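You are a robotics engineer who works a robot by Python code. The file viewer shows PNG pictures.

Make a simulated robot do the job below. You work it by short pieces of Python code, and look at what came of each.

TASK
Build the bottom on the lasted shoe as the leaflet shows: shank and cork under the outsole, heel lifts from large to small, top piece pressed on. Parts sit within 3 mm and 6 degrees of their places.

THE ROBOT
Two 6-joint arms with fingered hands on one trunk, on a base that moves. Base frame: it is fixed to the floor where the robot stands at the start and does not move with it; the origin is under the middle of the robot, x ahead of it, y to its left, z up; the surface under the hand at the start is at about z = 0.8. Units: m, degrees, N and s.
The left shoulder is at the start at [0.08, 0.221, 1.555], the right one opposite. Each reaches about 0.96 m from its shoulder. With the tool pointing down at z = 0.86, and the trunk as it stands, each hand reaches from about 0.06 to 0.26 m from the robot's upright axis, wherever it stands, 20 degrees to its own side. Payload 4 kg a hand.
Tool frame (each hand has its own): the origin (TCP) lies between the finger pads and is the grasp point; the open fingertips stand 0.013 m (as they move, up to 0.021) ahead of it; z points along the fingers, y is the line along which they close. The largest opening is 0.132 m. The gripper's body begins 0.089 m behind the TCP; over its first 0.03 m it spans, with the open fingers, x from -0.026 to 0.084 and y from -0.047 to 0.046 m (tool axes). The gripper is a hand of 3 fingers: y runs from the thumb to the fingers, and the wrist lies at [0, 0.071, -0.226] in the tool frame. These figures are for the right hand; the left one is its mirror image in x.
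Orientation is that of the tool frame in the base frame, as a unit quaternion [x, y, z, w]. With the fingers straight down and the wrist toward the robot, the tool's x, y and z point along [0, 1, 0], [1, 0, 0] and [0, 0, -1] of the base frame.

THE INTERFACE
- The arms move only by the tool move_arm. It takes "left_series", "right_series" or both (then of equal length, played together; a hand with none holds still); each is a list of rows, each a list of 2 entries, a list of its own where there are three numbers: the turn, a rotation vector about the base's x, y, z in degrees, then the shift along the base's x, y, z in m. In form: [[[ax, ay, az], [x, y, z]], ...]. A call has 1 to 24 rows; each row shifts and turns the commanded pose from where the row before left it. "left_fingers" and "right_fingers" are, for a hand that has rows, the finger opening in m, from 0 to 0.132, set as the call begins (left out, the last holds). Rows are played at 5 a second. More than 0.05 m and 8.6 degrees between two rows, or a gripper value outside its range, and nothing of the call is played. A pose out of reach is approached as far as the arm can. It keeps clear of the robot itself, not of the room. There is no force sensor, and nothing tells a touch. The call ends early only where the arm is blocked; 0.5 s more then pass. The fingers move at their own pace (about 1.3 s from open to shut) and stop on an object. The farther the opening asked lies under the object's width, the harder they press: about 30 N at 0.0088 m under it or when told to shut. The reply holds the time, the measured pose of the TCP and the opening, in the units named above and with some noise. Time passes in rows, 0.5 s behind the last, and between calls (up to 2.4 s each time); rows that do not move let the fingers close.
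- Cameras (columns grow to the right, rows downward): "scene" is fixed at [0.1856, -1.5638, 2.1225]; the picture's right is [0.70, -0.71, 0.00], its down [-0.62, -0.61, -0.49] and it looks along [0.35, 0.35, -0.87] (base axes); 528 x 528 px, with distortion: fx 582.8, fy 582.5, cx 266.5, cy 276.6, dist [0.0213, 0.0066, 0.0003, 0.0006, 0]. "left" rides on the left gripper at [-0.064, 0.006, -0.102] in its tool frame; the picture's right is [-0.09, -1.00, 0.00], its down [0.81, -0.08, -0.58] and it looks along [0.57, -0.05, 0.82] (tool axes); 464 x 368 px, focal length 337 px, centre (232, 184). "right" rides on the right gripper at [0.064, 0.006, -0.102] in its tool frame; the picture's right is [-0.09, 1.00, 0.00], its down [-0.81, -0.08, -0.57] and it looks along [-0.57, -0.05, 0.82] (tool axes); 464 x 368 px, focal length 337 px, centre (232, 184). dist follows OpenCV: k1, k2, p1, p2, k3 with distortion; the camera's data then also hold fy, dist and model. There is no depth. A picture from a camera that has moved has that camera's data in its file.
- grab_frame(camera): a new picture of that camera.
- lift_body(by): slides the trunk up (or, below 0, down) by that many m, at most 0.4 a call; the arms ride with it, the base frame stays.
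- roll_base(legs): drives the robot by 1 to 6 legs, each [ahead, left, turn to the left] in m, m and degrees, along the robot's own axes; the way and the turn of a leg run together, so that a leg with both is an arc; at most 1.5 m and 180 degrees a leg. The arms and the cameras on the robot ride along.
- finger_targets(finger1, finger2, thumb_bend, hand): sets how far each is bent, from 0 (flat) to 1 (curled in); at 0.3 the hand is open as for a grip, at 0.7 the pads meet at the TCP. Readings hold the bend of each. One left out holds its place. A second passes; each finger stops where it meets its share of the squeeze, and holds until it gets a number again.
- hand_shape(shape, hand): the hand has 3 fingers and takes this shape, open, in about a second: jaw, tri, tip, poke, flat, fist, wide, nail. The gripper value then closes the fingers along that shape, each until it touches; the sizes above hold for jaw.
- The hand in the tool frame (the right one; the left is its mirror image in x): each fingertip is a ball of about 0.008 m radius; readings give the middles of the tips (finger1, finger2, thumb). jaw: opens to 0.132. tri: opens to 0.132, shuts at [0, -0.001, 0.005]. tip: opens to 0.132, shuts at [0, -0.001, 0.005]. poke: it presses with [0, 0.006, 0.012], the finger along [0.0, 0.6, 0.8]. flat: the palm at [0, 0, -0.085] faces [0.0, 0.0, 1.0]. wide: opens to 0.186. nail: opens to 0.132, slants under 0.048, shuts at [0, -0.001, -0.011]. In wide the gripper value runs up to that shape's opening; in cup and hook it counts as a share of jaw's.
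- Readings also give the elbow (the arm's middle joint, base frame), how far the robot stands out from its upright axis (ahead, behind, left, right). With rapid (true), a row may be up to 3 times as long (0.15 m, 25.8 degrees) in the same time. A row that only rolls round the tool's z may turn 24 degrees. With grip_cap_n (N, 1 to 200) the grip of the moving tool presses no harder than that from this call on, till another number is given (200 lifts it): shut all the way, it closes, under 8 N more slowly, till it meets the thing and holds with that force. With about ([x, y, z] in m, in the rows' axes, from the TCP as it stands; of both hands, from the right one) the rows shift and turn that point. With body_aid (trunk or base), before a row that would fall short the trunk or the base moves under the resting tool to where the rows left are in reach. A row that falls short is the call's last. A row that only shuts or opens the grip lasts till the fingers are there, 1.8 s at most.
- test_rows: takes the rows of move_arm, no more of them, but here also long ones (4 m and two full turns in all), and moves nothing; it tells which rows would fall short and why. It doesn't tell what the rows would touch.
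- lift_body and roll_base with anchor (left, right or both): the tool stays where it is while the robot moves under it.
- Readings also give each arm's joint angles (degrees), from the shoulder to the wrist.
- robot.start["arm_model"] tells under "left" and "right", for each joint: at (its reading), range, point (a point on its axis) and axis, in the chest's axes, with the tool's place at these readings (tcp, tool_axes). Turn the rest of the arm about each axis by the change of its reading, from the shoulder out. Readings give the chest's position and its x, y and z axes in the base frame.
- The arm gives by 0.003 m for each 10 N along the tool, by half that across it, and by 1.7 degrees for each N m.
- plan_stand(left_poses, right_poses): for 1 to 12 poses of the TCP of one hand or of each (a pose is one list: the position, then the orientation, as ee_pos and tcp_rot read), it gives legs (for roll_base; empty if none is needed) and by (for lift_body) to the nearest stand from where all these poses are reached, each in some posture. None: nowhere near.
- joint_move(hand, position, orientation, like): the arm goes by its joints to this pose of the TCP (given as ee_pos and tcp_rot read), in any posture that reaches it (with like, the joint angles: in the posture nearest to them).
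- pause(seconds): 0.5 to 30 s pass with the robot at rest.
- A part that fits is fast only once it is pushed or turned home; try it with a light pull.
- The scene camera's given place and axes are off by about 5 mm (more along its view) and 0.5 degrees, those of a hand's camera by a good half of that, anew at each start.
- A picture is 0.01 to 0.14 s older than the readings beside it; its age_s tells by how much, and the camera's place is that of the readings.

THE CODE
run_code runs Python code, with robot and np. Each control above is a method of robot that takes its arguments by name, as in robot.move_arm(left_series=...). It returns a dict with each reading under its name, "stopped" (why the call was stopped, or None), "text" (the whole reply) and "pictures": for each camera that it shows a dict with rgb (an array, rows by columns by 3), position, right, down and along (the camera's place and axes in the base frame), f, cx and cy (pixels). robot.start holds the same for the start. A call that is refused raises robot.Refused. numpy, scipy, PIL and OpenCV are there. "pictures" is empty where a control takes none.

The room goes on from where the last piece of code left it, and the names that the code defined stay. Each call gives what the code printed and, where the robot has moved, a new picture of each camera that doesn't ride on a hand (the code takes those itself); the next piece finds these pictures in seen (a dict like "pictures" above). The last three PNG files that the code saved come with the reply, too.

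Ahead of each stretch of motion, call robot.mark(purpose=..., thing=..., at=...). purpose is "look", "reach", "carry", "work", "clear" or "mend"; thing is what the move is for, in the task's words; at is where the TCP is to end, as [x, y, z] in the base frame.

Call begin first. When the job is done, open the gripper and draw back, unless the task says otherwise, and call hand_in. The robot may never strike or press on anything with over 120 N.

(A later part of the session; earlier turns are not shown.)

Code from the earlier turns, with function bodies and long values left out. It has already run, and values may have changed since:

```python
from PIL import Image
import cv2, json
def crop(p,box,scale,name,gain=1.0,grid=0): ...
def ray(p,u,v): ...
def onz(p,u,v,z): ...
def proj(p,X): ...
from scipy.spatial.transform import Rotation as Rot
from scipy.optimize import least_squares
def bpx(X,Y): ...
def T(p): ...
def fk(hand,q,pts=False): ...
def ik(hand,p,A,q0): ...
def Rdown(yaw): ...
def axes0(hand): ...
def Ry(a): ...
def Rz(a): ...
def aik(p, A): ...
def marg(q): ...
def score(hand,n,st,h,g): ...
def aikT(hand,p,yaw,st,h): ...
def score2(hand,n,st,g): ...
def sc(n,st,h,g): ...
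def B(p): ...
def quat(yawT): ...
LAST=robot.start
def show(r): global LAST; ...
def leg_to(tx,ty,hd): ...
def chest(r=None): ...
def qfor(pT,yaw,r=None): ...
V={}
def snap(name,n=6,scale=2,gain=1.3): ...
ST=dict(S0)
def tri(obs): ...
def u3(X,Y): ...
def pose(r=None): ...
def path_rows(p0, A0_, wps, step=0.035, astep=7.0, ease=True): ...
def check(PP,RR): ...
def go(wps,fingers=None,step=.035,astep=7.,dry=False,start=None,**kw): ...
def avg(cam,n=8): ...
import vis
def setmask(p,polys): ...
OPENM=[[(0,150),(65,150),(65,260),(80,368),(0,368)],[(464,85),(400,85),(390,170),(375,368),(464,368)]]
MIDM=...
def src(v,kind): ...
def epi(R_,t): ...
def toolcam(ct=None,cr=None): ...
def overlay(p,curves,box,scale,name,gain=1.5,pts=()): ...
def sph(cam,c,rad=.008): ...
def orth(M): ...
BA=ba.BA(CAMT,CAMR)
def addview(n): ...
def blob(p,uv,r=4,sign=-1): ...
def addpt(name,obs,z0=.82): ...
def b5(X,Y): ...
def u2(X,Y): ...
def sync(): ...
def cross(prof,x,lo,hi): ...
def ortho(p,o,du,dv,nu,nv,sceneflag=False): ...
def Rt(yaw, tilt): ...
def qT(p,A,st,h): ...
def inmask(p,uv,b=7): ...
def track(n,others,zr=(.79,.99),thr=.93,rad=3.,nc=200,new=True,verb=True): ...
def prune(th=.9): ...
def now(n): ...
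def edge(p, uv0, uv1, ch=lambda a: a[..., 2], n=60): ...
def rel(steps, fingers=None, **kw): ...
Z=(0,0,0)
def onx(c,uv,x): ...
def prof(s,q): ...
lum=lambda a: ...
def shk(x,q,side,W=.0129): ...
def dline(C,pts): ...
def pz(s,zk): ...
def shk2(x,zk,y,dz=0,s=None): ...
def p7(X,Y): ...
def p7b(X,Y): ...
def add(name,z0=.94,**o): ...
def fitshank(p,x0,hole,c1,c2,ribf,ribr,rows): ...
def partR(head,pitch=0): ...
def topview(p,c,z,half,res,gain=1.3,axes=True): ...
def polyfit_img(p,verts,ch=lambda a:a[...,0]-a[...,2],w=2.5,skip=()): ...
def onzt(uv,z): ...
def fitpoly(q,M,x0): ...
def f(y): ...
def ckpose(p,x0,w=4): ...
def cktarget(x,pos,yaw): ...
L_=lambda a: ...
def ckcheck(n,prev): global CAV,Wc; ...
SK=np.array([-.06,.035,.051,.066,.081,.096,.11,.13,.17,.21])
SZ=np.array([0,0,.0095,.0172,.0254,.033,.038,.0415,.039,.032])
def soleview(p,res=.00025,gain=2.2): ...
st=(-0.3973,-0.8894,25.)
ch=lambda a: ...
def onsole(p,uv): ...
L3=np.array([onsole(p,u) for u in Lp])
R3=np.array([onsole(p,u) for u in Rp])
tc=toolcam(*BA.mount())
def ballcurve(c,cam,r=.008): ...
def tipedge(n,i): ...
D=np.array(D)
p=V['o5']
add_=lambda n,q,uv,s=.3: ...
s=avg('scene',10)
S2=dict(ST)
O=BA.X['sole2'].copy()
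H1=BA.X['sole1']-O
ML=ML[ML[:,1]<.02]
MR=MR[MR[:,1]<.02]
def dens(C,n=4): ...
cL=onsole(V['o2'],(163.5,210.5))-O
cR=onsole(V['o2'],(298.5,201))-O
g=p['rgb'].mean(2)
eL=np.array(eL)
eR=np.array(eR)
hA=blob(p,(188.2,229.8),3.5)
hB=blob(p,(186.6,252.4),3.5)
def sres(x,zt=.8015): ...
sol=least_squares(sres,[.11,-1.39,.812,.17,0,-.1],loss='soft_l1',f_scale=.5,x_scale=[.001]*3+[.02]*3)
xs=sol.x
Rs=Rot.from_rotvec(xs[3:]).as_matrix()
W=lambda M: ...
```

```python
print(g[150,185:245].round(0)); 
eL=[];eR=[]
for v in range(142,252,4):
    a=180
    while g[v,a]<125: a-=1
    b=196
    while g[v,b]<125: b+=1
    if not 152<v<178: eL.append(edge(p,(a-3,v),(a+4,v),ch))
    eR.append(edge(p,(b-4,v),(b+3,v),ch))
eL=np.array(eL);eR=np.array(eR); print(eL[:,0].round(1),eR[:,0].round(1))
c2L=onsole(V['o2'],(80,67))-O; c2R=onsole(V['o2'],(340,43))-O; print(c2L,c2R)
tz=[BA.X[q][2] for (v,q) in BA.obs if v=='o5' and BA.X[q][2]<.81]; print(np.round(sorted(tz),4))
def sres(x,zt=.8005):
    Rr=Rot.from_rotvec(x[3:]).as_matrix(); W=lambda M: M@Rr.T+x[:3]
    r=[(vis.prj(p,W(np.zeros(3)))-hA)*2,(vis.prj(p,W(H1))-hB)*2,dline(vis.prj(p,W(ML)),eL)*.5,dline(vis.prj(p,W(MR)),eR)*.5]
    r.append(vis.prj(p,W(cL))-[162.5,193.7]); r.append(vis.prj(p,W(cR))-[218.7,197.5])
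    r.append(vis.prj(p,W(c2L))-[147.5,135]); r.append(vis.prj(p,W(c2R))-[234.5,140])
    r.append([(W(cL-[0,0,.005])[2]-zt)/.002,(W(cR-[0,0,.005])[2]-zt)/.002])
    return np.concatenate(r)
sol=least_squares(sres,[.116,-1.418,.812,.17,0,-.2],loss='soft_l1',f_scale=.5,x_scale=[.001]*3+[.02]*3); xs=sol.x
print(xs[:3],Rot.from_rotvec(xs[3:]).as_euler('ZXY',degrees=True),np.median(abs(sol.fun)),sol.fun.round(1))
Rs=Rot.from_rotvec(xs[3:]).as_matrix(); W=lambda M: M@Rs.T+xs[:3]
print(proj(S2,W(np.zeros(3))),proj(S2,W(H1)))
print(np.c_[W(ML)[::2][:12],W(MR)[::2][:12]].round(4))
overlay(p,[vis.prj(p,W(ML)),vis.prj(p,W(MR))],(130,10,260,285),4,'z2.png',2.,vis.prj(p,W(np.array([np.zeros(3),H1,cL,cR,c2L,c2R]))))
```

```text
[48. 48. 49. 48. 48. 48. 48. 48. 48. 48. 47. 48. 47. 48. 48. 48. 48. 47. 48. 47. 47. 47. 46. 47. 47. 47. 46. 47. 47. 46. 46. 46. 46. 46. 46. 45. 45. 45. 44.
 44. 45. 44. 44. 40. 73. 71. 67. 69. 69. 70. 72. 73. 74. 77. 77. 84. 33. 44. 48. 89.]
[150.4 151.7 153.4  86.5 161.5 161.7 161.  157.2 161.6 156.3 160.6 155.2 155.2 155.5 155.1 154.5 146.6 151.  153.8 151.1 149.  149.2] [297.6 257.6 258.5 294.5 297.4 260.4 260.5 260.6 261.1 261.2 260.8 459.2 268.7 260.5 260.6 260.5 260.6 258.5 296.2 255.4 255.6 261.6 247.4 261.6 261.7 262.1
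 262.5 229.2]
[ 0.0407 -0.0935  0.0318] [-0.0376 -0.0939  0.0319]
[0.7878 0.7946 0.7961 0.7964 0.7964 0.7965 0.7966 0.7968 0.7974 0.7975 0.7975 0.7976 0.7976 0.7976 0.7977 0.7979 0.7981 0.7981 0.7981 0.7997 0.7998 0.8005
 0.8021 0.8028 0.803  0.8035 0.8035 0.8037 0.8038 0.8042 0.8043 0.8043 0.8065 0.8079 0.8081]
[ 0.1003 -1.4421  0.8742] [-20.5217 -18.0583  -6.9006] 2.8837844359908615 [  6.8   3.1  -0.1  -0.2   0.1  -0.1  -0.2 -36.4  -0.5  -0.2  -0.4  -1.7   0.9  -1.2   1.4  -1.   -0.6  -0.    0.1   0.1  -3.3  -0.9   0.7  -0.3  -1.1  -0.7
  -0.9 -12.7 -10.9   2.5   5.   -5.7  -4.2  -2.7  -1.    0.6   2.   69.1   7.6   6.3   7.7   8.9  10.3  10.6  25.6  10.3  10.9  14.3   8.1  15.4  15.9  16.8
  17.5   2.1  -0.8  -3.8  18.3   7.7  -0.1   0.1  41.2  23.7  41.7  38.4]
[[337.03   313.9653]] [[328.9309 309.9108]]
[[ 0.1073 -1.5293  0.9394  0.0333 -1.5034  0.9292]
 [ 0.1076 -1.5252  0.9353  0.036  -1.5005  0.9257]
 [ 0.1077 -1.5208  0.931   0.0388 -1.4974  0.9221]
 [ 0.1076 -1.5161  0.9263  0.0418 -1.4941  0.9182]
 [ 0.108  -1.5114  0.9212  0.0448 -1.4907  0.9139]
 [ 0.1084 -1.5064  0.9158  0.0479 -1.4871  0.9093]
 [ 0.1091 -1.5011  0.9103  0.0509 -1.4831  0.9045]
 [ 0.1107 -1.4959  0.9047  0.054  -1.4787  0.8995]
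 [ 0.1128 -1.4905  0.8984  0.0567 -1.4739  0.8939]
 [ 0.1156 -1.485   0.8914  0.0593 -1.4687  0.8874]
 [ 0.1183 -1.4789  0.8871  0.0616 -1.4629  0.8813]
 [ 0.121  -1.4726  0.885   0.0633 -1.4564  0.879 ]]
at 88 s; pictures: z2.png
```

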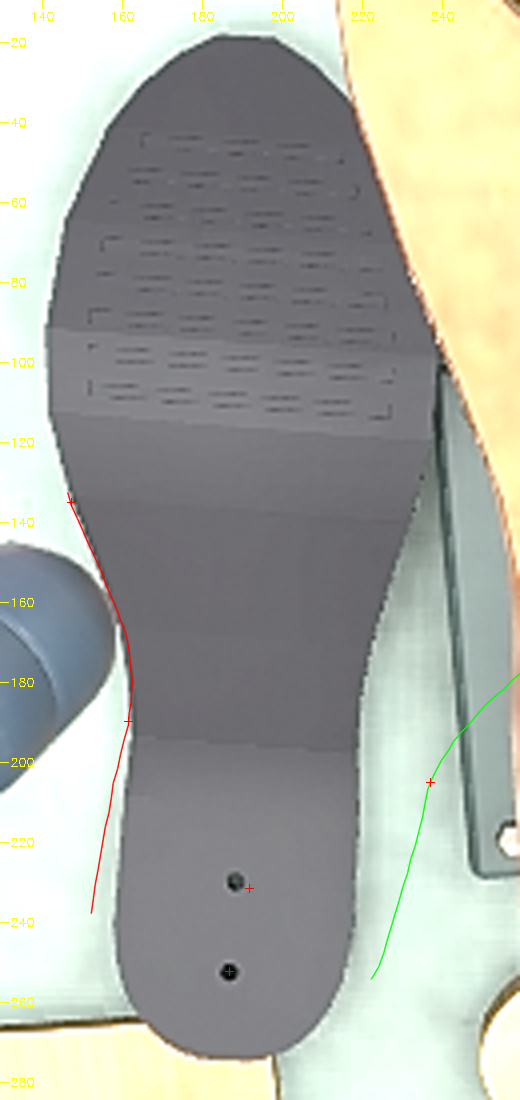

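```python
def soleedges(p,vs,c,th=62,skipL=(0,0),skipR=(0,0),gap=8):
    g=p['rgb'][...,1]; eL=[];eR=[]
    for v in vs:
        cc=int(np.interp(v,*c)); t=np.median(g[v,cc-gap-5:cc-gap])+th
        a=cc-gap
        while g[v,a]<t: a-=1
        b=cc+gap
        while g[v,b]<t: b+=1
        if not skipL[0]<v<skipL[1]: eL.append(edge(p,(a-3,v),(a+4,v),lambda a:a[...,1]))
        if not skipR[0]<v<skipR[1]: eR.append(edge(p,(b-4,v),(b+3,v),lambda a:a[...,1]))
    return np.array(eL),np.array(eR)
eL,eR=soleedges(p,range(144,240,4),([0,368],[188,188]),14,(152,178)); print(eL[:,0].round(1),eR[:,0].round(1))
eR=eR[2:]
sol=least_squares(lambda x:sres(x,.799),[.116,-1.418,.812,.17,0,-.2],loss='soft_l1',f_scale=.5,x_scale=[.001]*3+[.02]*3); xs=sol.x
print(xs[:3],Rot.from_rotvec(xs[3:]).as_euler('ZXY',degrees=True),np.median(abs(sol.fun)),sol.fun.round(1))
Rs=Rot.from_rotvec(xs[3:]).as_matrix(); W=lambda M: M@Rs.T+xs[:3]
print(proj(S2,W(np.zeros(3))),proj(S2,W(H1)))
print(np.c_[W(ML)[::2][:12],W(MR)[::2][:12]].round(4))
overlay(p,[vis.prj(p,W(ML)),vis.prj(p,W(MR))],(130,10,260,285),4,'z2.png',2.,vis.prj(p,W(np.array([np.zeros(3),H1,cL,cR,c2L,c2R]))))
```

```text
[151.  152.5 154.1 161.5 161.6 162.  162.4 161.7 161.5 161.  160.5 160.5 159.6 159.5 159.4 158.7 158.5 158.4] [230.5 229.5 228.3 226.6 225.6 224.5 223.5 222.4 221.5 220.5 219.6 219.5 219.4 219.4 219.2 219.5 219.4 219.5 219.4 219.1 218.8 218.5 218.5 218.4]
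[ 0.116  -1.4193  0.8085] [-9.5002  8.701  -0.8801] 0.1269036079768756 [ 0.2 -0.4  0.2  0.2  0.  -0.   0.   0.1  0.   0.1  0.2 -0.1  0.1  0.1  0.2  0.2 -0.1  0.1  0.2 -0.   0.1  0.1 -0.2 -0.3 -0.2 -0.2 -0.1 -0.1 -0.1 -0.1 -0.3
 -0.2 -0.1 -0.  -0.1 -0.  -0.1  0.   0.1  0.   0.  -0.   0.1  0.2 -0.5  0.1  0.8  0.9 -0.4 -1.8 -1.8  0.2 -0.1 -0.5]
[[327.1365 317.3898]] [[318.6048 312.7256]]
[[ 0.1399 -1.5241  0.827   0.0622 -1.5092  0.8253]
 [ 0.1394 -1.5186  0.8253  0.0642 -1.5046  0.8237]
 [ 0.1386 -1.5127  0.8234  0.0664 -1.4998  0.8221]
 [ 0.1376 -1.5065  0.8214  0.0687 -1.4946  0.8202]
 [ 0.137  -1.5     0.819   0.071  -1.4892  0.8182]
 [ 0.1363 -1.493   0.8166  0.0732 -1.4834  0.816 ]
 [ 0.1359 -1.4858  0.8141  0.0754 -1.4772  0.8137]
 [ 0.1365 -1.4784  0.8117  0.0776 -1.4706  0.8115]
 [ 0.1374 -1.4705  0.8086  0.0792 -1.4634  0.8089]
 [ 0.139  -1.462   0.8052  0.0807 -1.4554  0.8056]
 [ 0.1406 -1.4542  0.8043  0.0818 -1.4471  0.8029]
 [ 0.142  -1.4473  0.8054  0.0822 -1.4401  0.804 ]]
at 88 s; pictures: z2.png
```

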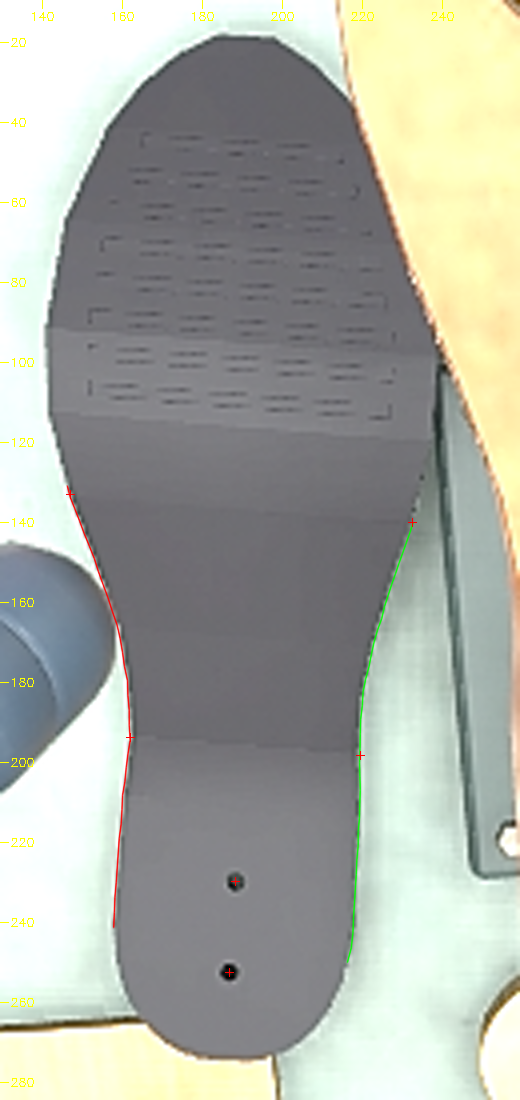

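```python
ns=['c2','c3','c5','c6','c7','c8','c9','c10','c11','c12','c13','c14']
for n in ns+['o2','o3','o4','o5']: print(n,V[n]['r']['clock'],V[n]['r']['right_grip_width'],pose(V[n]['r'])[0])
ims=[]
for n in ns:
    im=np.clip(255*(V[n]['rgb']/255*1.2)**.9,0,255).astype(np.uint8)[:300,60:420].copy(); cv2.putText(im,n,(5,20),0,.7,(255,0,0),2); ims.append(im)
Image.fromarray(np.vstack([np.hstack(ims[i:i+4]) for i in (0,4,8)])).save('old.png')
ims=[]
for n in ['o3','o4']:
    row=[]
    for box in [(105,130,185,215),(280,90,360,215)]:
        overlay(V[n],[],box,6,'z.png',2.2); im=np.array(Image.open('z.png')); row.append(np.pad(im,((0,750-im.shape[0]),(0,0),(0,0))))
    ims.append(np.hstack(row))
Image.fromarray(np.hstack(ims)).save('z.png')
```

```text
c2 55.0 0.0633 [ 0.1496 -1.3244  0.8235]
c3 57.0 0.0241 [ 0.1488 -1.3265  0.8223]
c5 59.8 0.0643 [ 0.1459 -1.342   0.8296]
c6 61.5 0.0511 [ 0.146  -1.3424  0.8295]
c7 62.5 0.0512 [ 0.1457 -1.3413  0.8371]
c8 63.1 0.0515 [ 0.1456 -1.3413  0.8371]
c9 64.1 0.0515 [ 0.1456 -1.3413  0.8371]
c10 67.2 0.0515 [ 0.0199 -1.606   1.006 ]
c11 67.9 0.0515 [ 0.0172 -1.6032  0.9937]
c12 68.2 0.0515 [ 0.0174 -1.6032  0.9937]
c13 68.7 0.0515 [ 0.0177 -1.6031  0.9936]
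c14 69.4 0.0515 [ 0.0189 -1.6018  0.9934]
o2 80.4 0.0699 [ 0.2502 -1.2204  0.8434]
o3 82.2 0.0565 [ 0.2501 -1.2202  0.8435]
o4 83.5 0.0565 [ 0.2438 -1.2207  0.8812]
o5 87.7 0.0516 [ 0.0584 -1.5178  1.0133]
at 88 s; pictures: old.png, z.png
```

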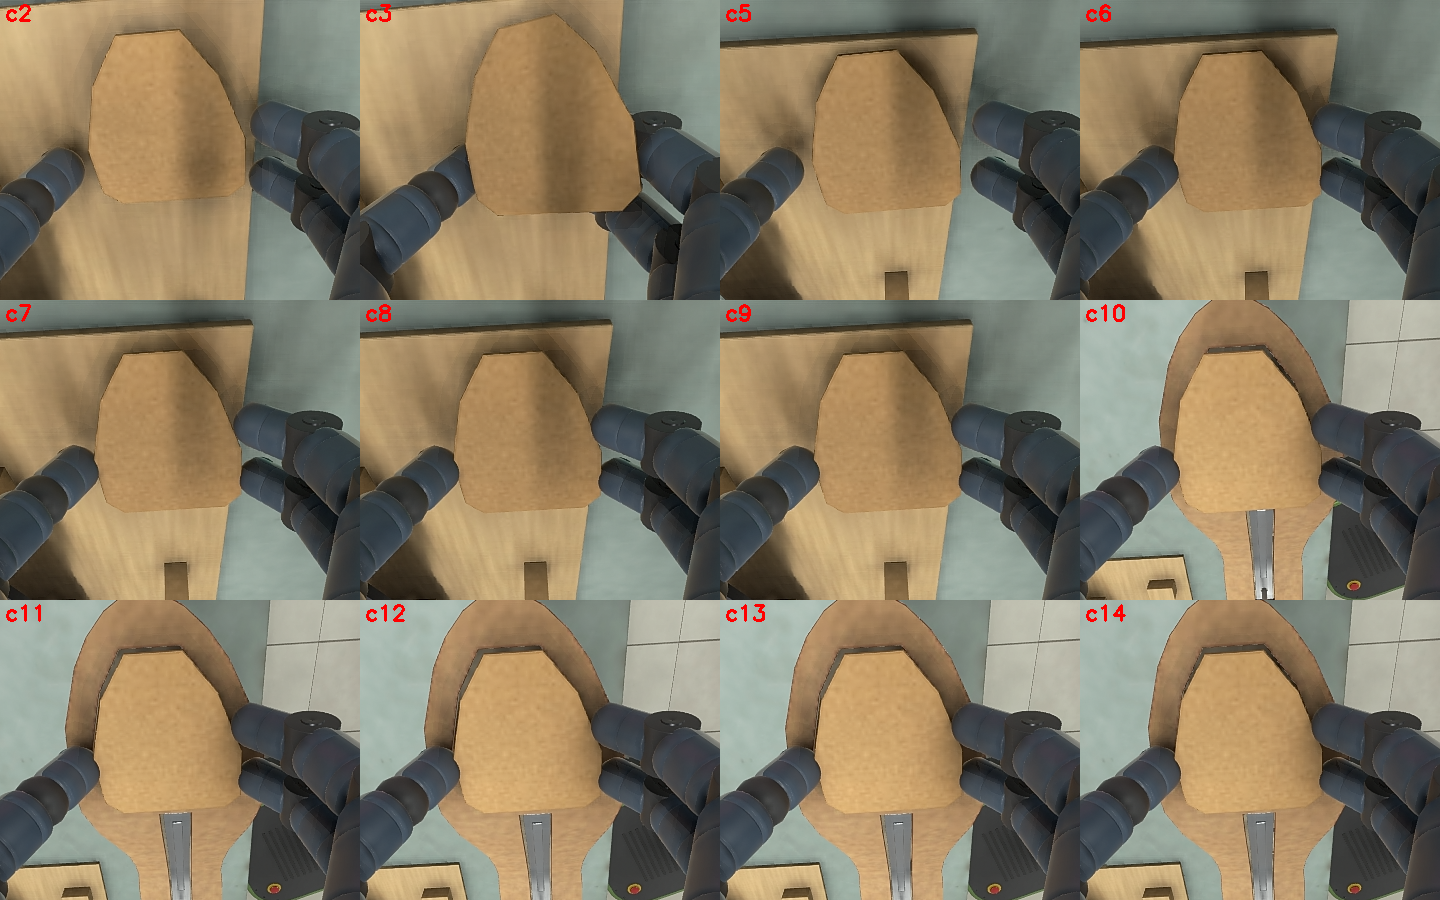

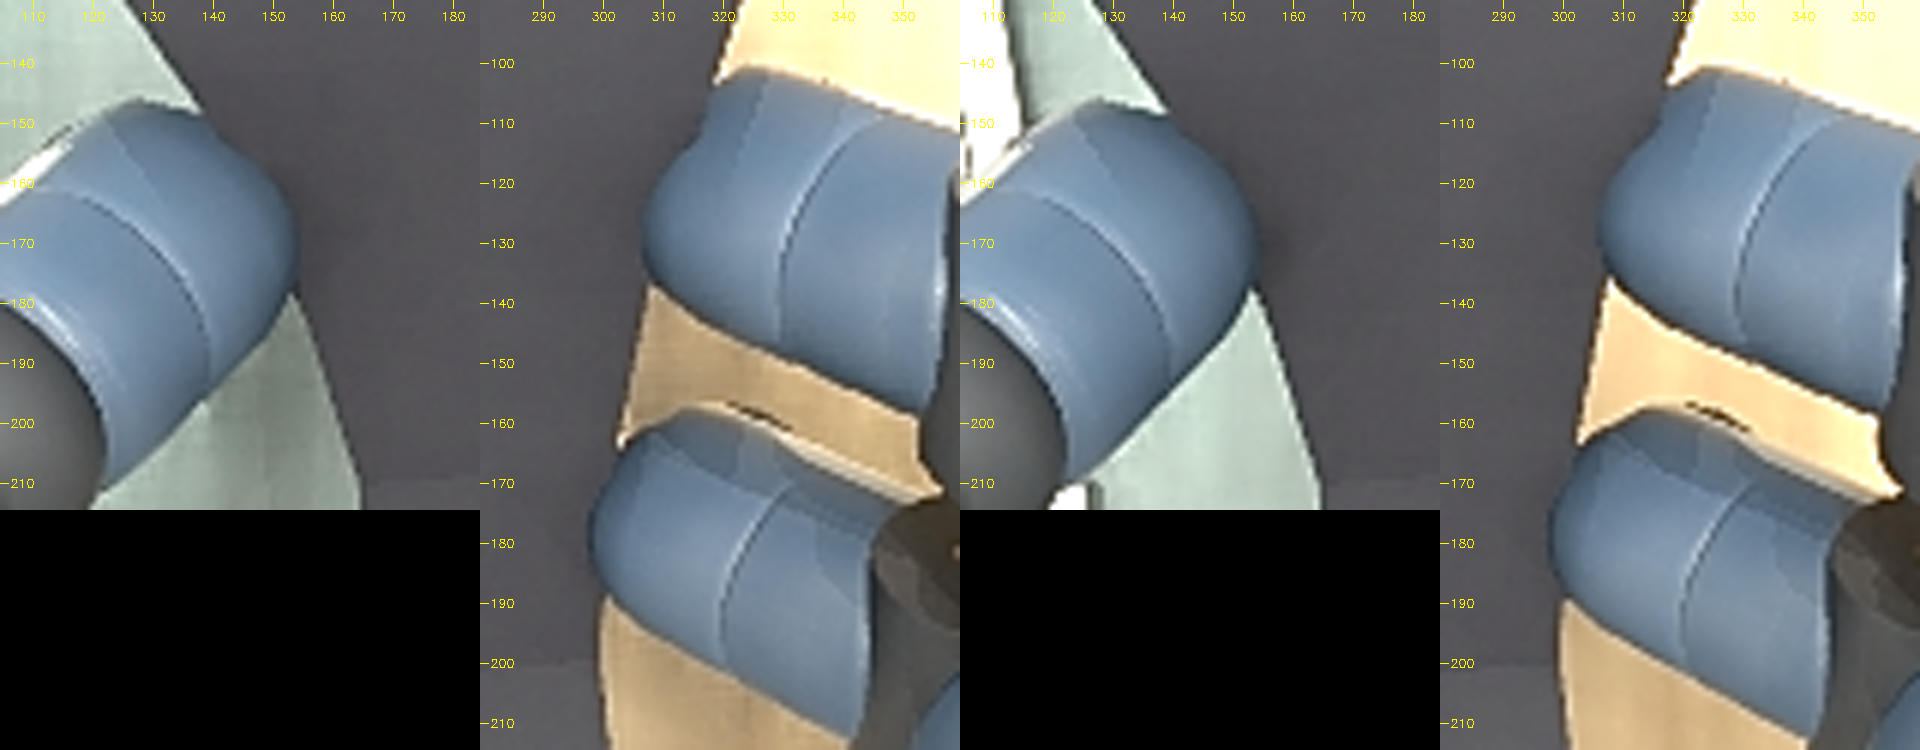

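```python
P_,A_=now('o2'); tc=toolcam(*BA.mount())
for nm,uv,cen in [('f1',(316,112),(330,124.5)),('th',(141,152),(131.5,169))]:
    E1=A_.T@(onsole(V['o2'],uv)-P_)
    d=vis.rays(tc,cen); d/=np.linalg.norm(d); v_=E1-tc['position']; t=v_@d; h=np.sqrt(max(.008**2-(v_@v_-t*t),0))
    print(nm,E1,'centre',tc['position']+d*(t+h),h)
# hand geometry
am=robot.start['arm_model']['right']; print(am.keys() if hasattr(am,'keys') else am)
print(am)
```

```text
f1 [0.0177 0.0318 0.0037] centre [0.012  0.0373 0.005 ] 0.004874179580503443
th [ 0.0074 -0.0317  0.0055] centre [ 0.0012 -0.0366  0.0041] 0.0035197536506084005
dict_keys(['at', 'range', 'point', 'axis', 'slides', 'tcp', 'tool_axes'])
{'at': [17.71, 37.69, 0.0, 39.69, -12.49, -115.43, -19.19], 'range': [[-107.0, 107.0], [-66.0, 124.0], [0.0, 0.0], [2.0, 147.0], [-164.0, 164.0], [-115.0, 115.0], [-172.0, 172.0]], 'point': [[0.0767, -0.22, 0.104], [0.0769, -0.22, 0.0004], [0.1426, -0.241, -0.0885], [0.3244, -0.299, -0.2726], [0.4184, -0.329, -0.3334], [0.6346, -0.3981, -0.3837], [0.5898, -0.3981, -0.4375]], 'axis': [[0.002, -0.0005, -1.0], [-0.3042, -0.9526, -0.0001], [0.0, 0.0, 0.0], [-0.3042, -0.9526, -0.0001], [0.93, -0.297, -0.2166], [-0.2524, -0.9443, 0.2111], [-0.6406, -0.0004, -0.7678]], 'slides': [False, False, False, False, False, False, False], 'tcp': [0.5646, -0.3982, -0.6095], 'tool_axes': [[0.0, 1.0, -0.0005], [1.0, 0.0, 0.0028], [0.0028, -0.0005, -1.0]]}
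at 88 s; pictures: none, as the robot has not moved
```

```python
GP=np.array([0,-.0005,.004])
e=Rot.from_matrix(Rs).as_euler('ZXY',degrees=True); Rs0=Rot.from_euler('ZXY',[e[0],e[1],0],degrees=True).as_matrix(); Os=xs[:3].copy()
def solegrip(Os,Rs,s=.064,lat=0.,up=0.):
    G=Os+Rs@np.array([.0005+lat,-s,np.interp(s,SK,SZ)-.0028]); A=Rs@Rt(180.6,28)
    return G-A@GP+[0,0,up],A
P1,A1=solegrip(Os,Rs0,lat=.0275)
toe=Os+Rs0@[0,-.2,.03]; Rd=Rz(np.radians(-10.5))
Os2=toe+Rd@(Os-toe); Rs2=Rd@Rs0
P2,A2=solegrip(Os2,Rs2,lat=.0325); P3,A3=solegrip(Os2,Rs2)
for P_,A_ in ((P1,A1),(P2,A2),(P3,A3)):
    q=qT(P_,A_,st,1.554); print(P_,np.degrees(np.arctan2(A_[1,1],A_[0,1])),q,marg(q),'wrist',P_+A_@[0,.071,-.226],'f',P_+A_@[.012,.082,.005],P_+A_@[-.012,.082,.005],'knuckle',P_+A_@[0,.067,-.04])
go([(P1+[.022,.0,.13],A1),(P1+[.018,0,.045],A1)],dry=True,start=now('o5'));
```

```text
[ 0.1326 -1.4869  0.8158] 171.09294229108067 [ 73.7369  22.2597  39.8334  33.6429 -23.2711 106.5776] 17.83338686425727 wrist [ 0.0737 -1.4021  1.029 ] f [ 0.0495 -1.487   0.8149] [ 0.0531 -1.4647  0.807 ] knuckle [ 0.0684 -1.4635  0.8535]
[ 0.1605 -1.4999  0.8158] 160.59294229108067 None -99 wrist [ 0.118  -1.4058  1.029 ] f [ 0.0788 -1.4849  0.8149] [ 0.0863 -1.4636  0.807 ] knuckle [ 0.1016 -1.4652  0.8535]
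[ 0.1299 -1.4888  0.8158] 160.59294229108067 [ 71.8707  23.3115  38.1111  13.5303 -18.1593 134.262 ] 16.111118492371027 wrist [ 0.0874 -1.3947  1.029 ] f [ 0.0483 -1.4738  0.8149] [ 0.0558 -1.4524  0.807 ] knuckle [ 0.0711 -1.4541  0.8535]
7 rows; margins [22, 26, 31, 34, 36, 36, 35, 31]
at 88 s; pictures: none, as the robot has not moved
```

```python
robot.mark(purpose='mend',thing='outsole',at=B(P1).tolist())
r=go([((.135,-1.495,.995),Rt(174,20)),(P1+[.02,0,.098],A1)],fingers=.132,step=.035,start=now('o5'))
show(robot.lift_body(by=-.05))
show(robot.pause(seconds=.5))
p=snap('o6',10,2,1.8); addview('o6')
overlay(p,[vis.prj(p,W(ML)),vis.prj(p,W(MR))],(0,0,464,368),2,'o6.png',2.,vis.prj(p,W(np.array([np.zeros(3),H1,cL,cR,c2L,c2R]))))
```

```text
6 rows; margins [22, 26, 30, 33, 34, 35, 35]
t 89.4 stopped None | base T [-0.3973 -0.8894] 25.0 | tcp T [ 0.1541 -1.4866  0.9136] yaw 171.14 z [-0.0439 -0.3254 -0.9446] | w 0.1316 | q [71.9, 15.8, 0.0, 67.6, 17.5, -42.0, 126.2] chest 1.5537
t 90.5 stopped None | base T [-0.3973 -0.8894] 25.0 | tcp T [ 0.1546 -1.4864  0.8645] yaw 171.03 z [-0.0468 -0.3243 -0.9448] | w 0.1316 | q [71.9, 15.8, 0.0, 67.8, 17.4, -42.2, 126.4] chest 1.5053
t 91.0 stopped None | base T [-0.3973 -0.8894] 25.0 | tcp T [ 0.1532 -1.4855  0.8641] yaw 171.03 z [-0.0468 -0.3243 -0.9448] | w 0.1316 | q [71.9, 15.8, 0.0, 67.5, 17.5, -42.1, 126.3] chest 1.5055
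at 91 s; pictures: scene, o6.png
```

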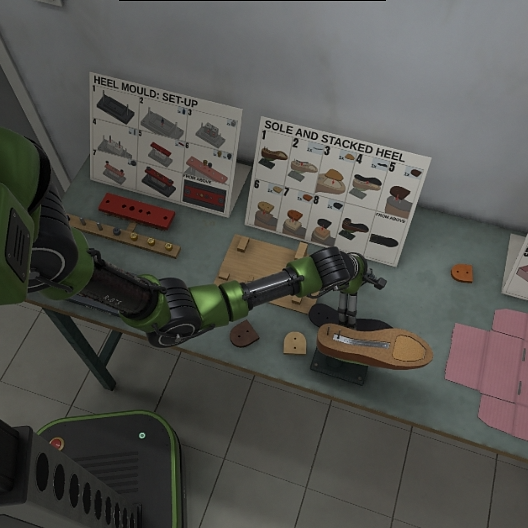

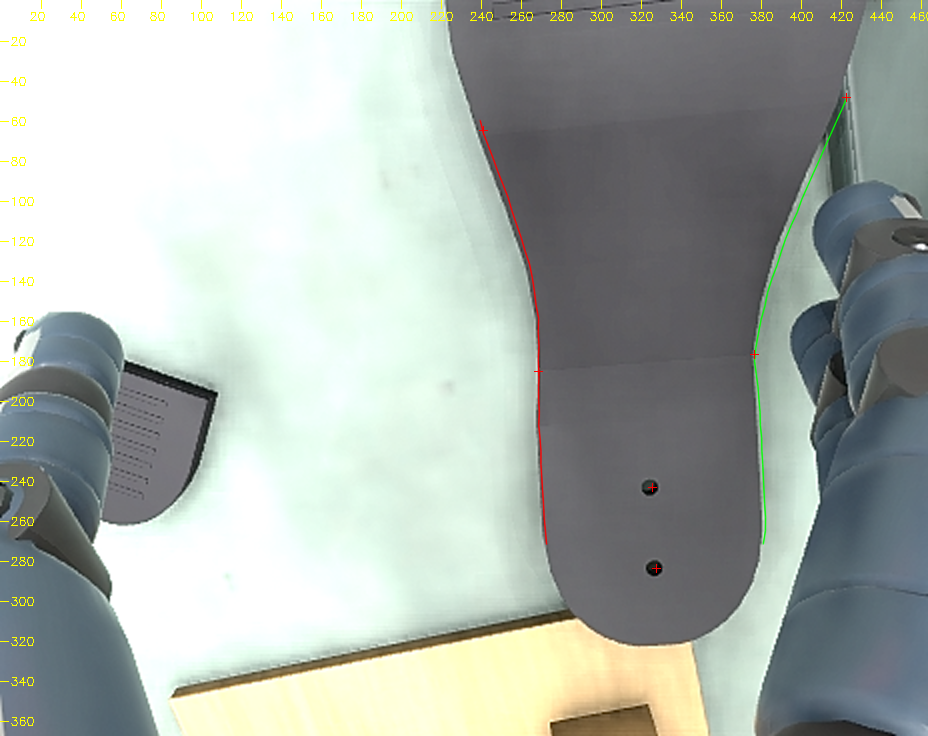

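```python
setmask(p,OPENM+[[(215,0),(440,0),(390,330),(265,330)]])
track('o6',['o5','c17','s1','c10','c1'],(.795,.84),thr=.92,rad=5)
BA.solve(verbose=['o6']); prune(); BA.solve(verbose=['o6']); sync()
ims=[]
for n,c in [('o1',(138,82)),('o1',(313.5,66.5)),('o2',(80,67)),('o2',(340,43)),('o6',(240,65)),('o6',(418,50)),('o6',(268,185)),('o6',(376,176))]:
    b=(int(c[0])-14,int(c[1])-14,int(c[0])+14,int(c[1])+14); overlay(V[n],[],b,12,'z.png',3.2,[c]); ims.append(np.array(Image.open('z.png')))
Image.fromarray(np.vstack([np.hstack(ims[:4]),np.hstack(ims[4:])])).save('z.png')
```

```text
o6 old 6 new 19
mount mm [ 1.13  0.17 -2.14] deg [0.39 0.04 0.25] f,k [-0.      0.0002] pts 752
  o6 25 med 0.14 [ 0.02  0.72 -0.53] [-0.12 -0.06 -0.1 ]
mount mm [ 1.11  0.22 -2.21] deg [0.38 0.04 0.26] f,k [-0.      0.0001] pts 749
  o6 21 med 0.16 [ 0.02  0.97 -0.62] [-0.16 -0.11 -0.1 ]
at 91 s; pictures: z.png
```

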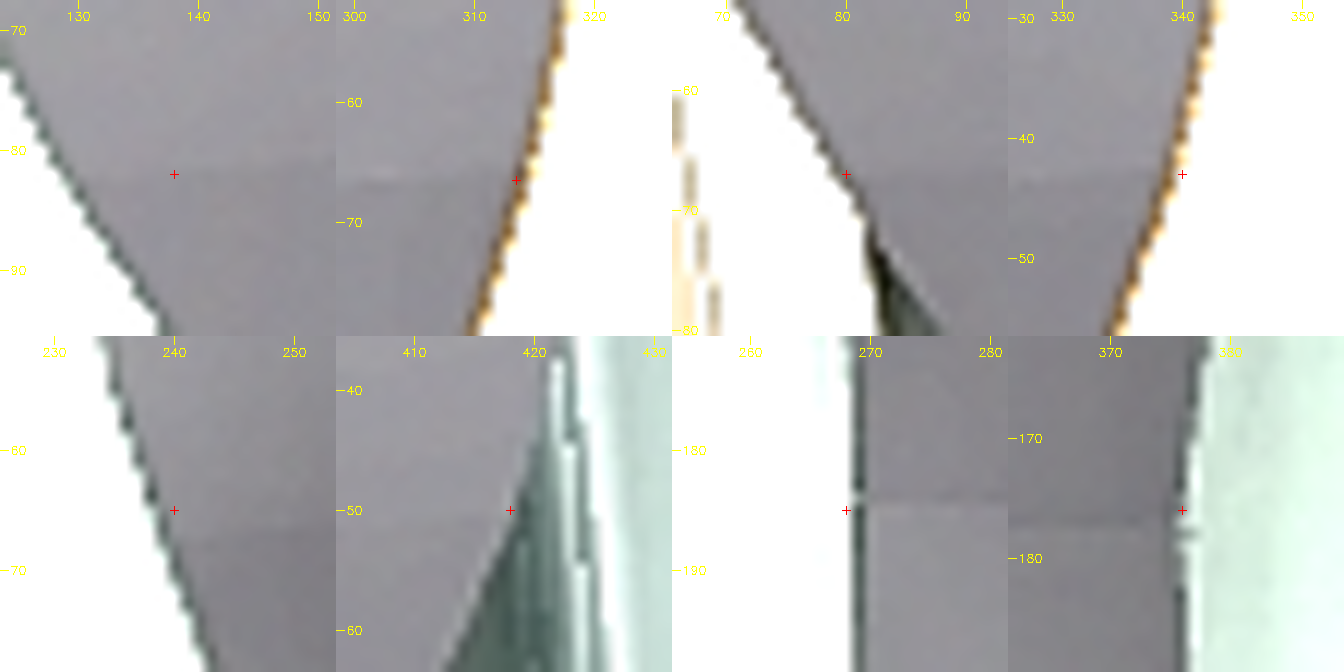

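```python
obsS={'o1':dict(h0=(240.5,244.2),h1=(243.7,280.6),cL=(183.7,190.2),cR=(288.7,183),dL=(129.8,82.7),dR=(314.3,65)),
'o2':dict(h0=(237.08,277.8),h1=(241.1,322.3),cL=(163.5,210.5),cR=(298.5,201),dL=(80.3,67.5),dR=(339.3,42.5)),
'o5':dict(h0=hA,h1=hB,cL=(162.5,193.7),cR=(219.3,197.5),dL=(147.3,134.5),dR=(233,140)),
'o6':dict(h0=blob(p,(324.3,243),5),h1=blob(p,(326.7,283.5),5),cL=(269.5,184.3),cR=(376,176.7),dL=(240,67.5),dR=(418.2,50.3))}
def model(y): return dict(h0=np.zeros(3),h1=H1,cL=np.array([y[0],y[1],0]),cR=np.array([y[2],y[1]-.0003,0]),dL=np.array([y[3],y[4],y[5]]),dR=np.array([y[6],y[4]-.0004,y[5]]))
def jres(z):
    M=model(z[6:]); Rr=Rot.from_rotvec(z[3:6]).as_matrix(); r=[]
    for n,o in obsS.items():
        for k,uv in o.items():
            X=M[k]+BA.X['sole2'] if n in('o1','o2') else Rr@M[k]+z[:3]
            r.append((vis.prj(V[n],X)-uv)*(2 if k[0]=='h' else 1))
    r.append([Rr[2,0]/.005])
    return np.concatenate(r)
sol=least_squares(jres,np.r_[xs,.0297,-.0351,-.0291,.0407,-.0935,.0318,-.0376],loss='soft_l1',x_scale=[.001]*3+[.02]*3+[.001]*7); z_=sol.x
print(z_[:3],Rot.from_rotvec(z_[3:6]).as_euler('ZXY',degrees=True),z_[6:],sol.fun.round(1))
MS=model(z_[6:]); Os=z_[:3].copy(); Rs0=Rot.from_rotvec(z_[3:6]).as_matrix(); print(Os+Rs0@MS['cL'],Os+Rs0@MS['cR'])
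print(np.round(sorted([BA.X[q][2] for (v,q) in BA.obs if v=='o6']),4))
```

```text
[ 0.1165 -1.4177  0.8062] [-9.7581  9.0466 -0.0175] [ 0.0295 -0.0353 -0.0292  0.0412 -0.0938  0.0302 -0.0379] [ 0.1  0.8  0.   0.3 -0.1  0.2 -0.1 -0.4 -0.4  0.1  0.1  1.  -0.1  0.2  0.   0.2  0.5 -0.6  0.1 -0.7  0.5 -0.8 -0.   0.3  0.2  0.7 -0.1  1.   0.3  0.5  0.2
  1.6  0.5 -0.3 -0.4  1.4  0.1 -1.3  0.2 -0.3 -0.8  0.5 -0.3  0.4 -0.6 -0.9  0.1 -0.1  0.1]
[ 0.1397 -1.4571  0.8006] [ 0.0817 -1.4474  0.8006]
[0.7956 0.7971 0.7971 0.7981 0.7985 0.7991 0.7997 0.8    0.8005 0.8007 0.8007 0.8018 0.8028 0.8031 0.8038 0.8038 0.8041 0.8043 0.8043 0.8049 0.8084 0.8118
 0.8161 0.8407]
at 91 s; pictures: none, as the robot has not moved
```

```python
a=np.array([[.0535,y,z] for z in (.799,) for y in (-1.55,-1.41)]); 
cur=[vis.prj(p,np.array([[.0535,-1.55,z],[.0535,-1.41,z]])) for z in (.799,.805,.811)]
overlay(p,cur,(390,0,464,110),8,'z.png',1.6); a=np.array(Image.open('z.png'))
q=V['o5']; overlay(q,[vis.prj(q,np.array([[.0535,-1.55,z],[.0535,-1.41,z]])) for z in (.799,.805,.811)],(225,130,275,240),8,'z.png',2.2); b=np.array(Image.open('z.png'))
Image.fromarray(np.hstack([a,b])).save('z.png')
```

```text
at 91 s; pictures: z.png
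```

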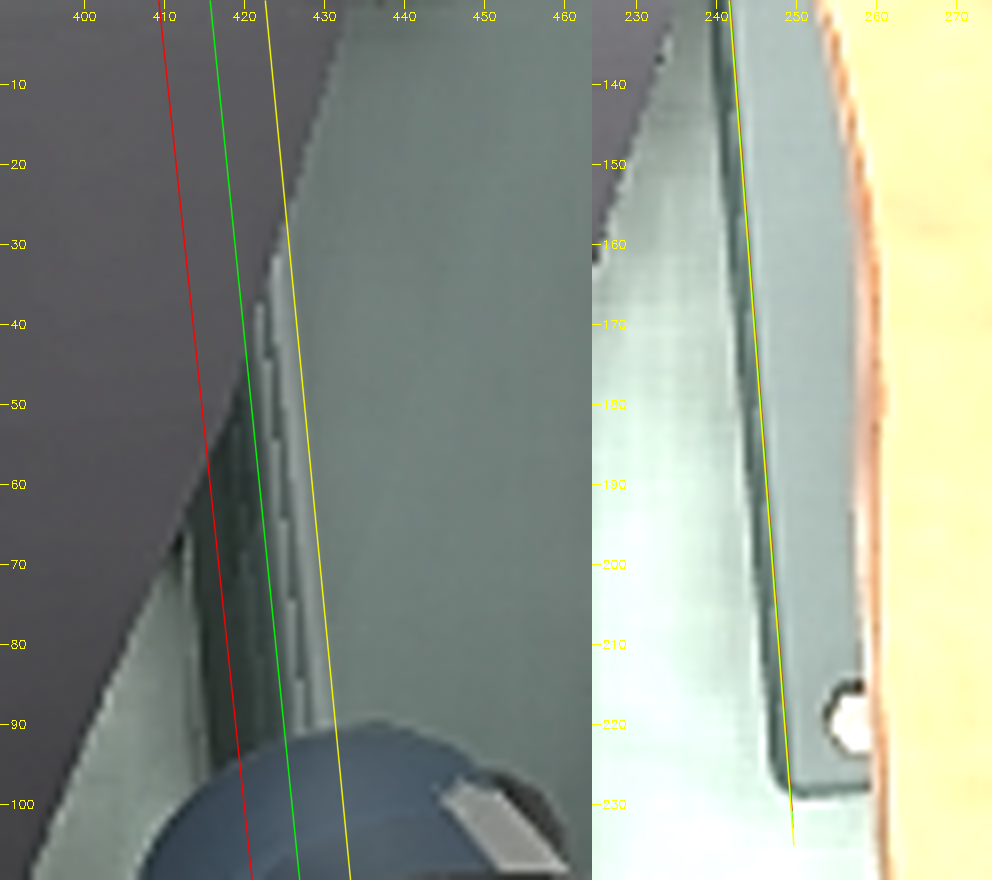

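```python
SZ=np.array([0,0,.009,.0163,.0241,.0312,.036,.0395,.037,.030])
Apush=Rt(171,4)
edge57=Os+Rs0@[-.0293,-.057,np.interp(.057,SK,SZ)]; print(edge57)
ball=np.array([.0668,edge57[1]+.0015,.8095])
Ppush=ball-Apush@[.0118,.0738,.005]; print(Ppush,Ppush+Apush@[-.0118,.0728,.005],Ppush+Apush@[0,-.0746,.004])
go([(Ppush+[.003,0,.022],Apush),(Ppush,Apush),(Ppush+[.028,-.005,0],Apush)],dry=True,start=now('o6'),step=.02)
r=go([(Ppush+[.001,0,.02],Apush),(Ppush+[0,0,.008],Apush)],start=now('o6'),step=.02)
r=rel([Z]); p=snap('o7',8,2,1.6); addview('o7'); setmask(p,OPENM+[[(215,0),(464,0),(420,368),(265,368)]])
track('o7',['o6','o5'],(.795,.84),thr=.92,rad=5)
BA.solve(verbose=['o7']); sync(); print(now('o7')[0]-Ppush)
```

```text
[ 0.0778 -1.4701  0.809 ]
[ 0.1416 -1.4682  0.8137] [ 0.0715 -1.4455  0.8079] [ 0.2152 -1.4801  0.8097]
6 rows; margins [35, 34, 32, 31, 30, 26, 22]
4 rows; margins [35, 34, 32, 30, 30]
t 92.3 stopped None | base T [-0.3973 -0.8894] 25.0 | tcp T [ 0.1416 -1.4693  0.8229] yaw 171.17 z [-0.015 -0.062 -0.998] | w 0.1316 | q [76.8, 21.1, 0.0, 54.7, 32.8, -47.6, 119.1] chest 1.5055
t 92.8 stopped None | base T [-0.3973 -0.8894] 25.0 | tcp T [ 0.142  -1.4693  0.8207] yaw 171.17 z [-0.015 -0.062 -0.998] | w 0.1316 | q [76.9, 21.2, 0.0, 54.5, 32.9, -47.5, 119.0] chest 1.5055
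o7 old 4 new 36
mount mm [ 1.09  0.23 -2.28] deg [0.38 0.05 0.26] f,k [0.0001 0.    ] pts 785
  o7 40 med 0.09 [-0.19 -0.14  0.53] [0.01 0.08 0.13]
[ 0.0002 -0.0016  0.0081]
at 93 s; pictures: scene, o7.png
```

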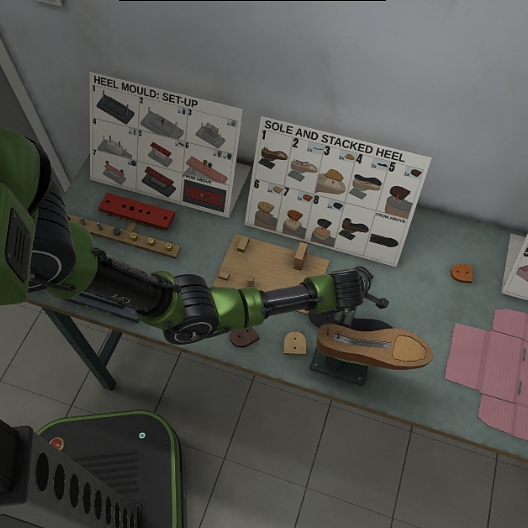

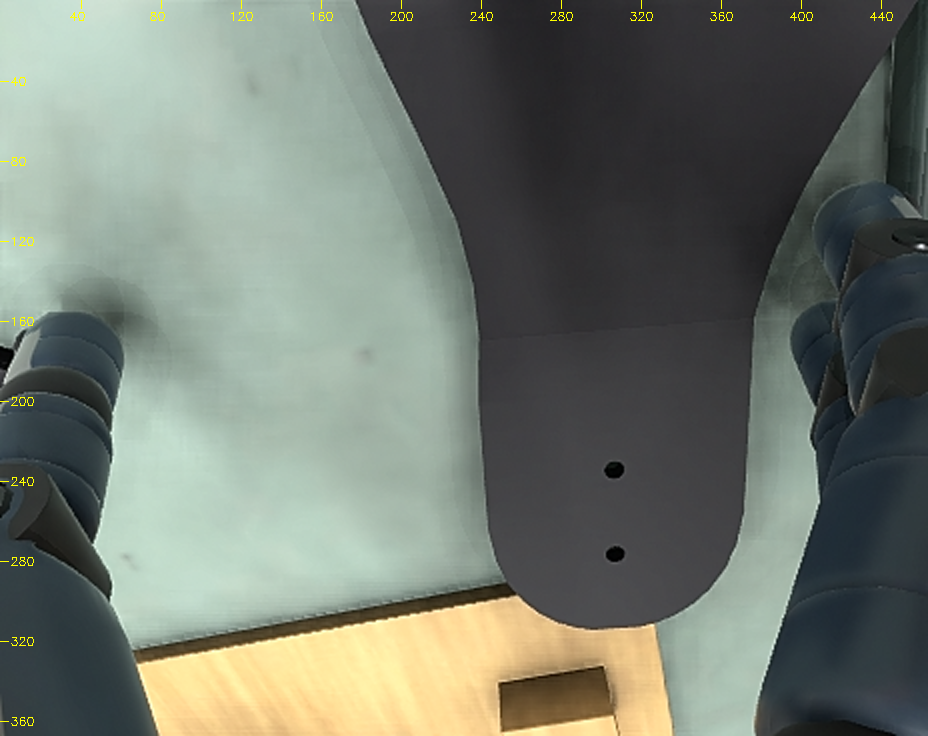

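```python
def fitsole(cam,o,x0,roll0=True):
    def f(z):
        Rr=Rot.from_rotvec(z[3:6]).as_matrix()
        r=[(vis.prj(cam,Rr@MS[k]+z[:3])-uv)*(2 if k[0]=='h' else 1) for k,uv in o.items()]
        if roll0: r.append([Rr[2,0]/.005,(np.arcsin(Rr[2,1])-np.radians(9))/np.radians(.4)])
        return np.concatenate(r)
    s=least_squares(f,x0,loss='soft_l1',x_scale=[.001]*3+[.02]*3); print(s.x[:3],Rot.from_rotvec(s.x[3:6]).as_euler('ZXY',degrees=True),s.fun.round(1)); return s.x
x7=fitsole(p,dict(h0=blob(p,(306.5,234),6),h1=blob(p,(307,276),6),cL=(239.5,169.5),cR=(375.7,158.3)),z_[:6])
d=Ppush-now('o7')[0]; print(d)
r=rel([d*.65,d*.35,Z])
r=robot.finger_targets(finger1=.47,finger2=.47,hand='right'); show(r); print(r['right_fingertips'],r['right_bend'])
p=snap('o8',8,2,1.6); addview('o8')
```

```text
[ 0.1166 -1.4182  0.8062] [-9.6225  9.0229 -0.0091] [ 0.3  0.5 -0.1 -0.4 -0.3 -0.4 -0.2  0.1  0.   0.1]
[-0.0002  0.0016 -0.0081]
t 93.7 stopped None | base T [-0.3973 -0.8894] 25.0 | tcp T [ 0.1419 -1.4682  0.8141] yaw 171.17 z [-0.015 -0.062 -0.998] | w 0.1316 | q [76.8, 21.7, 0.0, 52.3, 33.7, -46.0, 117.8] chest 1.5055
t 95.0 stopped None | base T [-0.3974 -0.8894] 25.0 | tcp T [ 0.1413 -1.4698  0.8162] yaw 171.15 z [-0.023  -0.0639 -0.9977] | w 0.1247 | q [76.7, 21.9, 0.0, 52.2, 33.3, -46.3, 118.2] chest 1.5047
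[[0.0114, 0.0635, 0.0065], [-0.0128, 0.0642, 0.0067], [0.0009, -0.0744, 0.0047]] [0.36, 0.36, 0.3]
at 95 s; pictures: scene, o8.png
```

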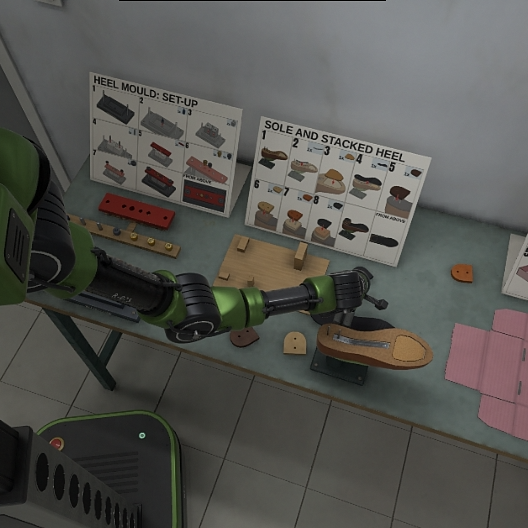

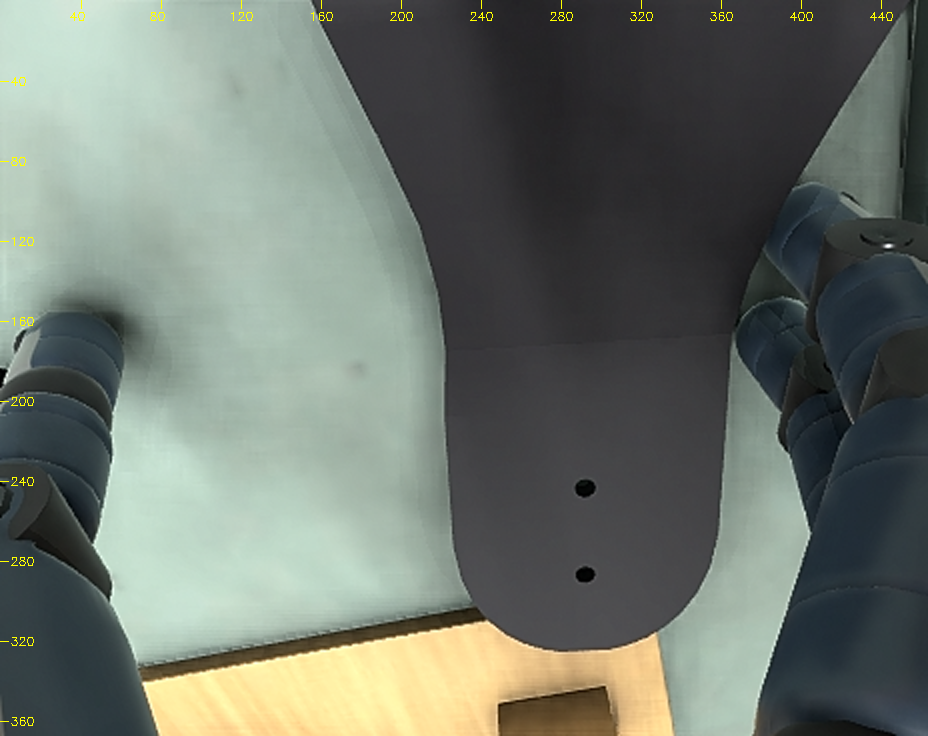

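```python
setmask(p,OPENM+[[(150,0),(464,0),(420,368),(225,330)]])
track('o8',['o7','o6','o5'],(.795,.84),thr=.92,rad=6)
BA.solve(verbose=['o8']); prune(); BA.solve(verbose=['o7','o8']); sync(); P_,A_=now('o8'); print(P_,pose()[0])
print([ (P_+A_@t).round(4) for t in np.array(LAST['right_fingertips'])])
x8=fitsole(p,dict(h0=blob(p,(292,243.5),6),h1=blob(p,(292,286.5),6),cL=(222.5,175),cR=(365,166)),x7)
tp=[(q,BA.X[q]) for (v,q) in BA.obs if v=='o8' and (('o6',q) in BA.obs or ('o5',q) in BA.obs)]
for q,X in tp: print(q,X.round(4),BA.sd(q).round(1),[v for (v,k) in BA.obs if k==q])
```

```text
o8 old 24 new 41
mount mm [ 1.06  0.14 -2.38] deg [0.38 0.05 0.25] f,k [ 0.0002 -0.    ] pts 826
  o8 65 med 0.14 [-0.38 -0.65  0.95] [-0.35  0.08  0.13]
mount mm [ 1.07  0.13 -2.39] deg [0.38 0.05 0.25] f,k [0.0002 0.    ] pts 805
  o7 51 med 0.11 [-0.32 -0.45  0.1 ] [0.22 0.02 0.07]
  o8 42 med 0.15 [-0.33 -0.65  0.77] [-0.34 -0.    0.16]
[ 0.1411 -1.47    0.8159] [ 0.1413 -1.4698  0.8162]
[array([ 0.0765, -1.472 ,  0.8108]), array([ 0.0795, -1.4481,  0.8089]), array([ 0.2144, -1.4825,  0.8105])]
[ 0.1236 -1.421   0.8073] [-11.0434   8.9209  -0.0054] [ 0.5  0.3 -0.  -0.1 -0.1 -0.8 -0.7  0.1  0.  -0.2]
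t531 [ 0.1914 -1.3545  0.8033] [0.6 0.8 0.9] ['s2', 'c10', 'c12', 'c13', 'c14', 'c15', 'c17', 'o5', 'o7', 'o8']
t611 [ 0.195  -1.3562  0.8039] [0.6 0.8 0.9] ['c10', 'c11', 'c12', 'c13', 'c14', 'c15', 'c17', 'o5', 'o7', 'o8']
t783 [ 0.1686 -1.3436  0.8027] [0.6 0.8 0.9] ['o6', 'o5', 'o8']
t790 [ 0.2447 -1.3645  0.8048] [0.8 0.9 1. ] ['o6', 'o7', 'o8']
t792 [ 0.1754 -1.3357  0.8027] [0.6 0.9 0.9] ['o5', 'o7', 'o8']
t793 [ 0.2161 -1.3555  0.8038] [0.7 0.8 0.9] ['o6', 'o5', 'o7', 'o8']
t801 [ 0.1757 -1.356   0.8039] [0.6 0.9 0.9] ['o6', 'o7', 'o8']
t803 [ 0.2011 -1.3602  0.8036] [0.7 0.9 0.9] ['o5', 'o7', 'o8']
t805 [ 0.1763 -1.491   0.842 ] [0.7 0.6 1. ] ['o6', 'o8']
t811 [ 0.2134 -1.3646  0.8037] [0.7 0.8 0.9] ['o6', 'o5', 'o7', 'o8']
t813 [ 0.1931 -1.3693  0.8034] [0.6 0.8 0.9] ['o5', 'o7', 'o8']
t816 [ 0.191  -1.3626  0.8038] [0.6 0.9 0.9] ['o5', 'o7', 'o8']
t823 [ 0.1736 -1.3494  0.8034] [0.6 1.  1. ] ['o6', 'o8']
t829 [ 0.2305 -1.4948  0.7857] [1.6 0.8 2.2] ['o7', 'o5', 'o8']
t830 [ 0.1969 -1.349   0.8038] [0.6 0.9 0.9] ['o7', 'o5', 'o8']
t832 [ 0.1945 -1.3944  0.8031] [0.8 1.2 1.2] ['o5', 'o8']
t834 [ 0.1853 -1.5058  0.8399] [0.7 0.6 1. ] ['o6', 'o8']
t835 [ 0.1765 -1.5134  0.7867] [0.7 0.6 1.5] ['o6', 'o8']
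t842 [ 0.2137 -1.3478  0.8033] [0.7 0.9 0.9] ['o7', 'o5', 'o8']
t844 [ 0.1787 -1.3437  0.8034] [0.6 0.9 0.9] ['o5', 'o8']
t847 [ 0.1626 -1.4269  0.8278] [0.6 0.8 0.9] ['o6', 'o8']
t850 [ 0.1811 -1.5042  0.8333] [0.8 0.6 1.2] ['o6', 'o8']
t857 [ 0.2018 -1.3685  0.8035] [0.7 0.8 0.9] ['o7', 'o5', 'o8']
at 95 s; pictures: none, as the robot has not moved
```

```python
def droppts(f):
    bad={q for (v,q) in BA.obs if q[0]=='t' and q[1:].isdigit() and f(q,BA.X[q])}
    for k in [k for k in BA.obs if k[1] in bad]: del BA.obs[k]
    return len(bad)
print(droppts(lambda q,X: int(q[1:])>770 and X[0]>.06 and X[1]<-1.372 and not .7965<X[2]<.8025))
r=rel([(0,0,.0042),Z,Z,Z]); print(r['right_fingertips'],r['right_bend'])
p=snap('o9',8,2,1.6); addview('o9')
```

```text
50
t 96.5 stopped None | base T [-0.3973 -0.8894] 25.0 | tcp T [ 0.1409 -1.4686  0.8189] yaw 171.08 z [-0.0141 -0.0637 -0.9979] | w 0.1123 | q [76.8, 21.2, 0.0, 53.9, 33.2, -46.9, 118.6] chest 1.5056
[[0.0118, 0.0525, 0.005], [-0.0123, 0.0581, 0.0094], [0.0009, -0.0744, 0.0047]] [0.43, 0.39, 0.3]
at 96 s; pictures: scene, o9.png
```

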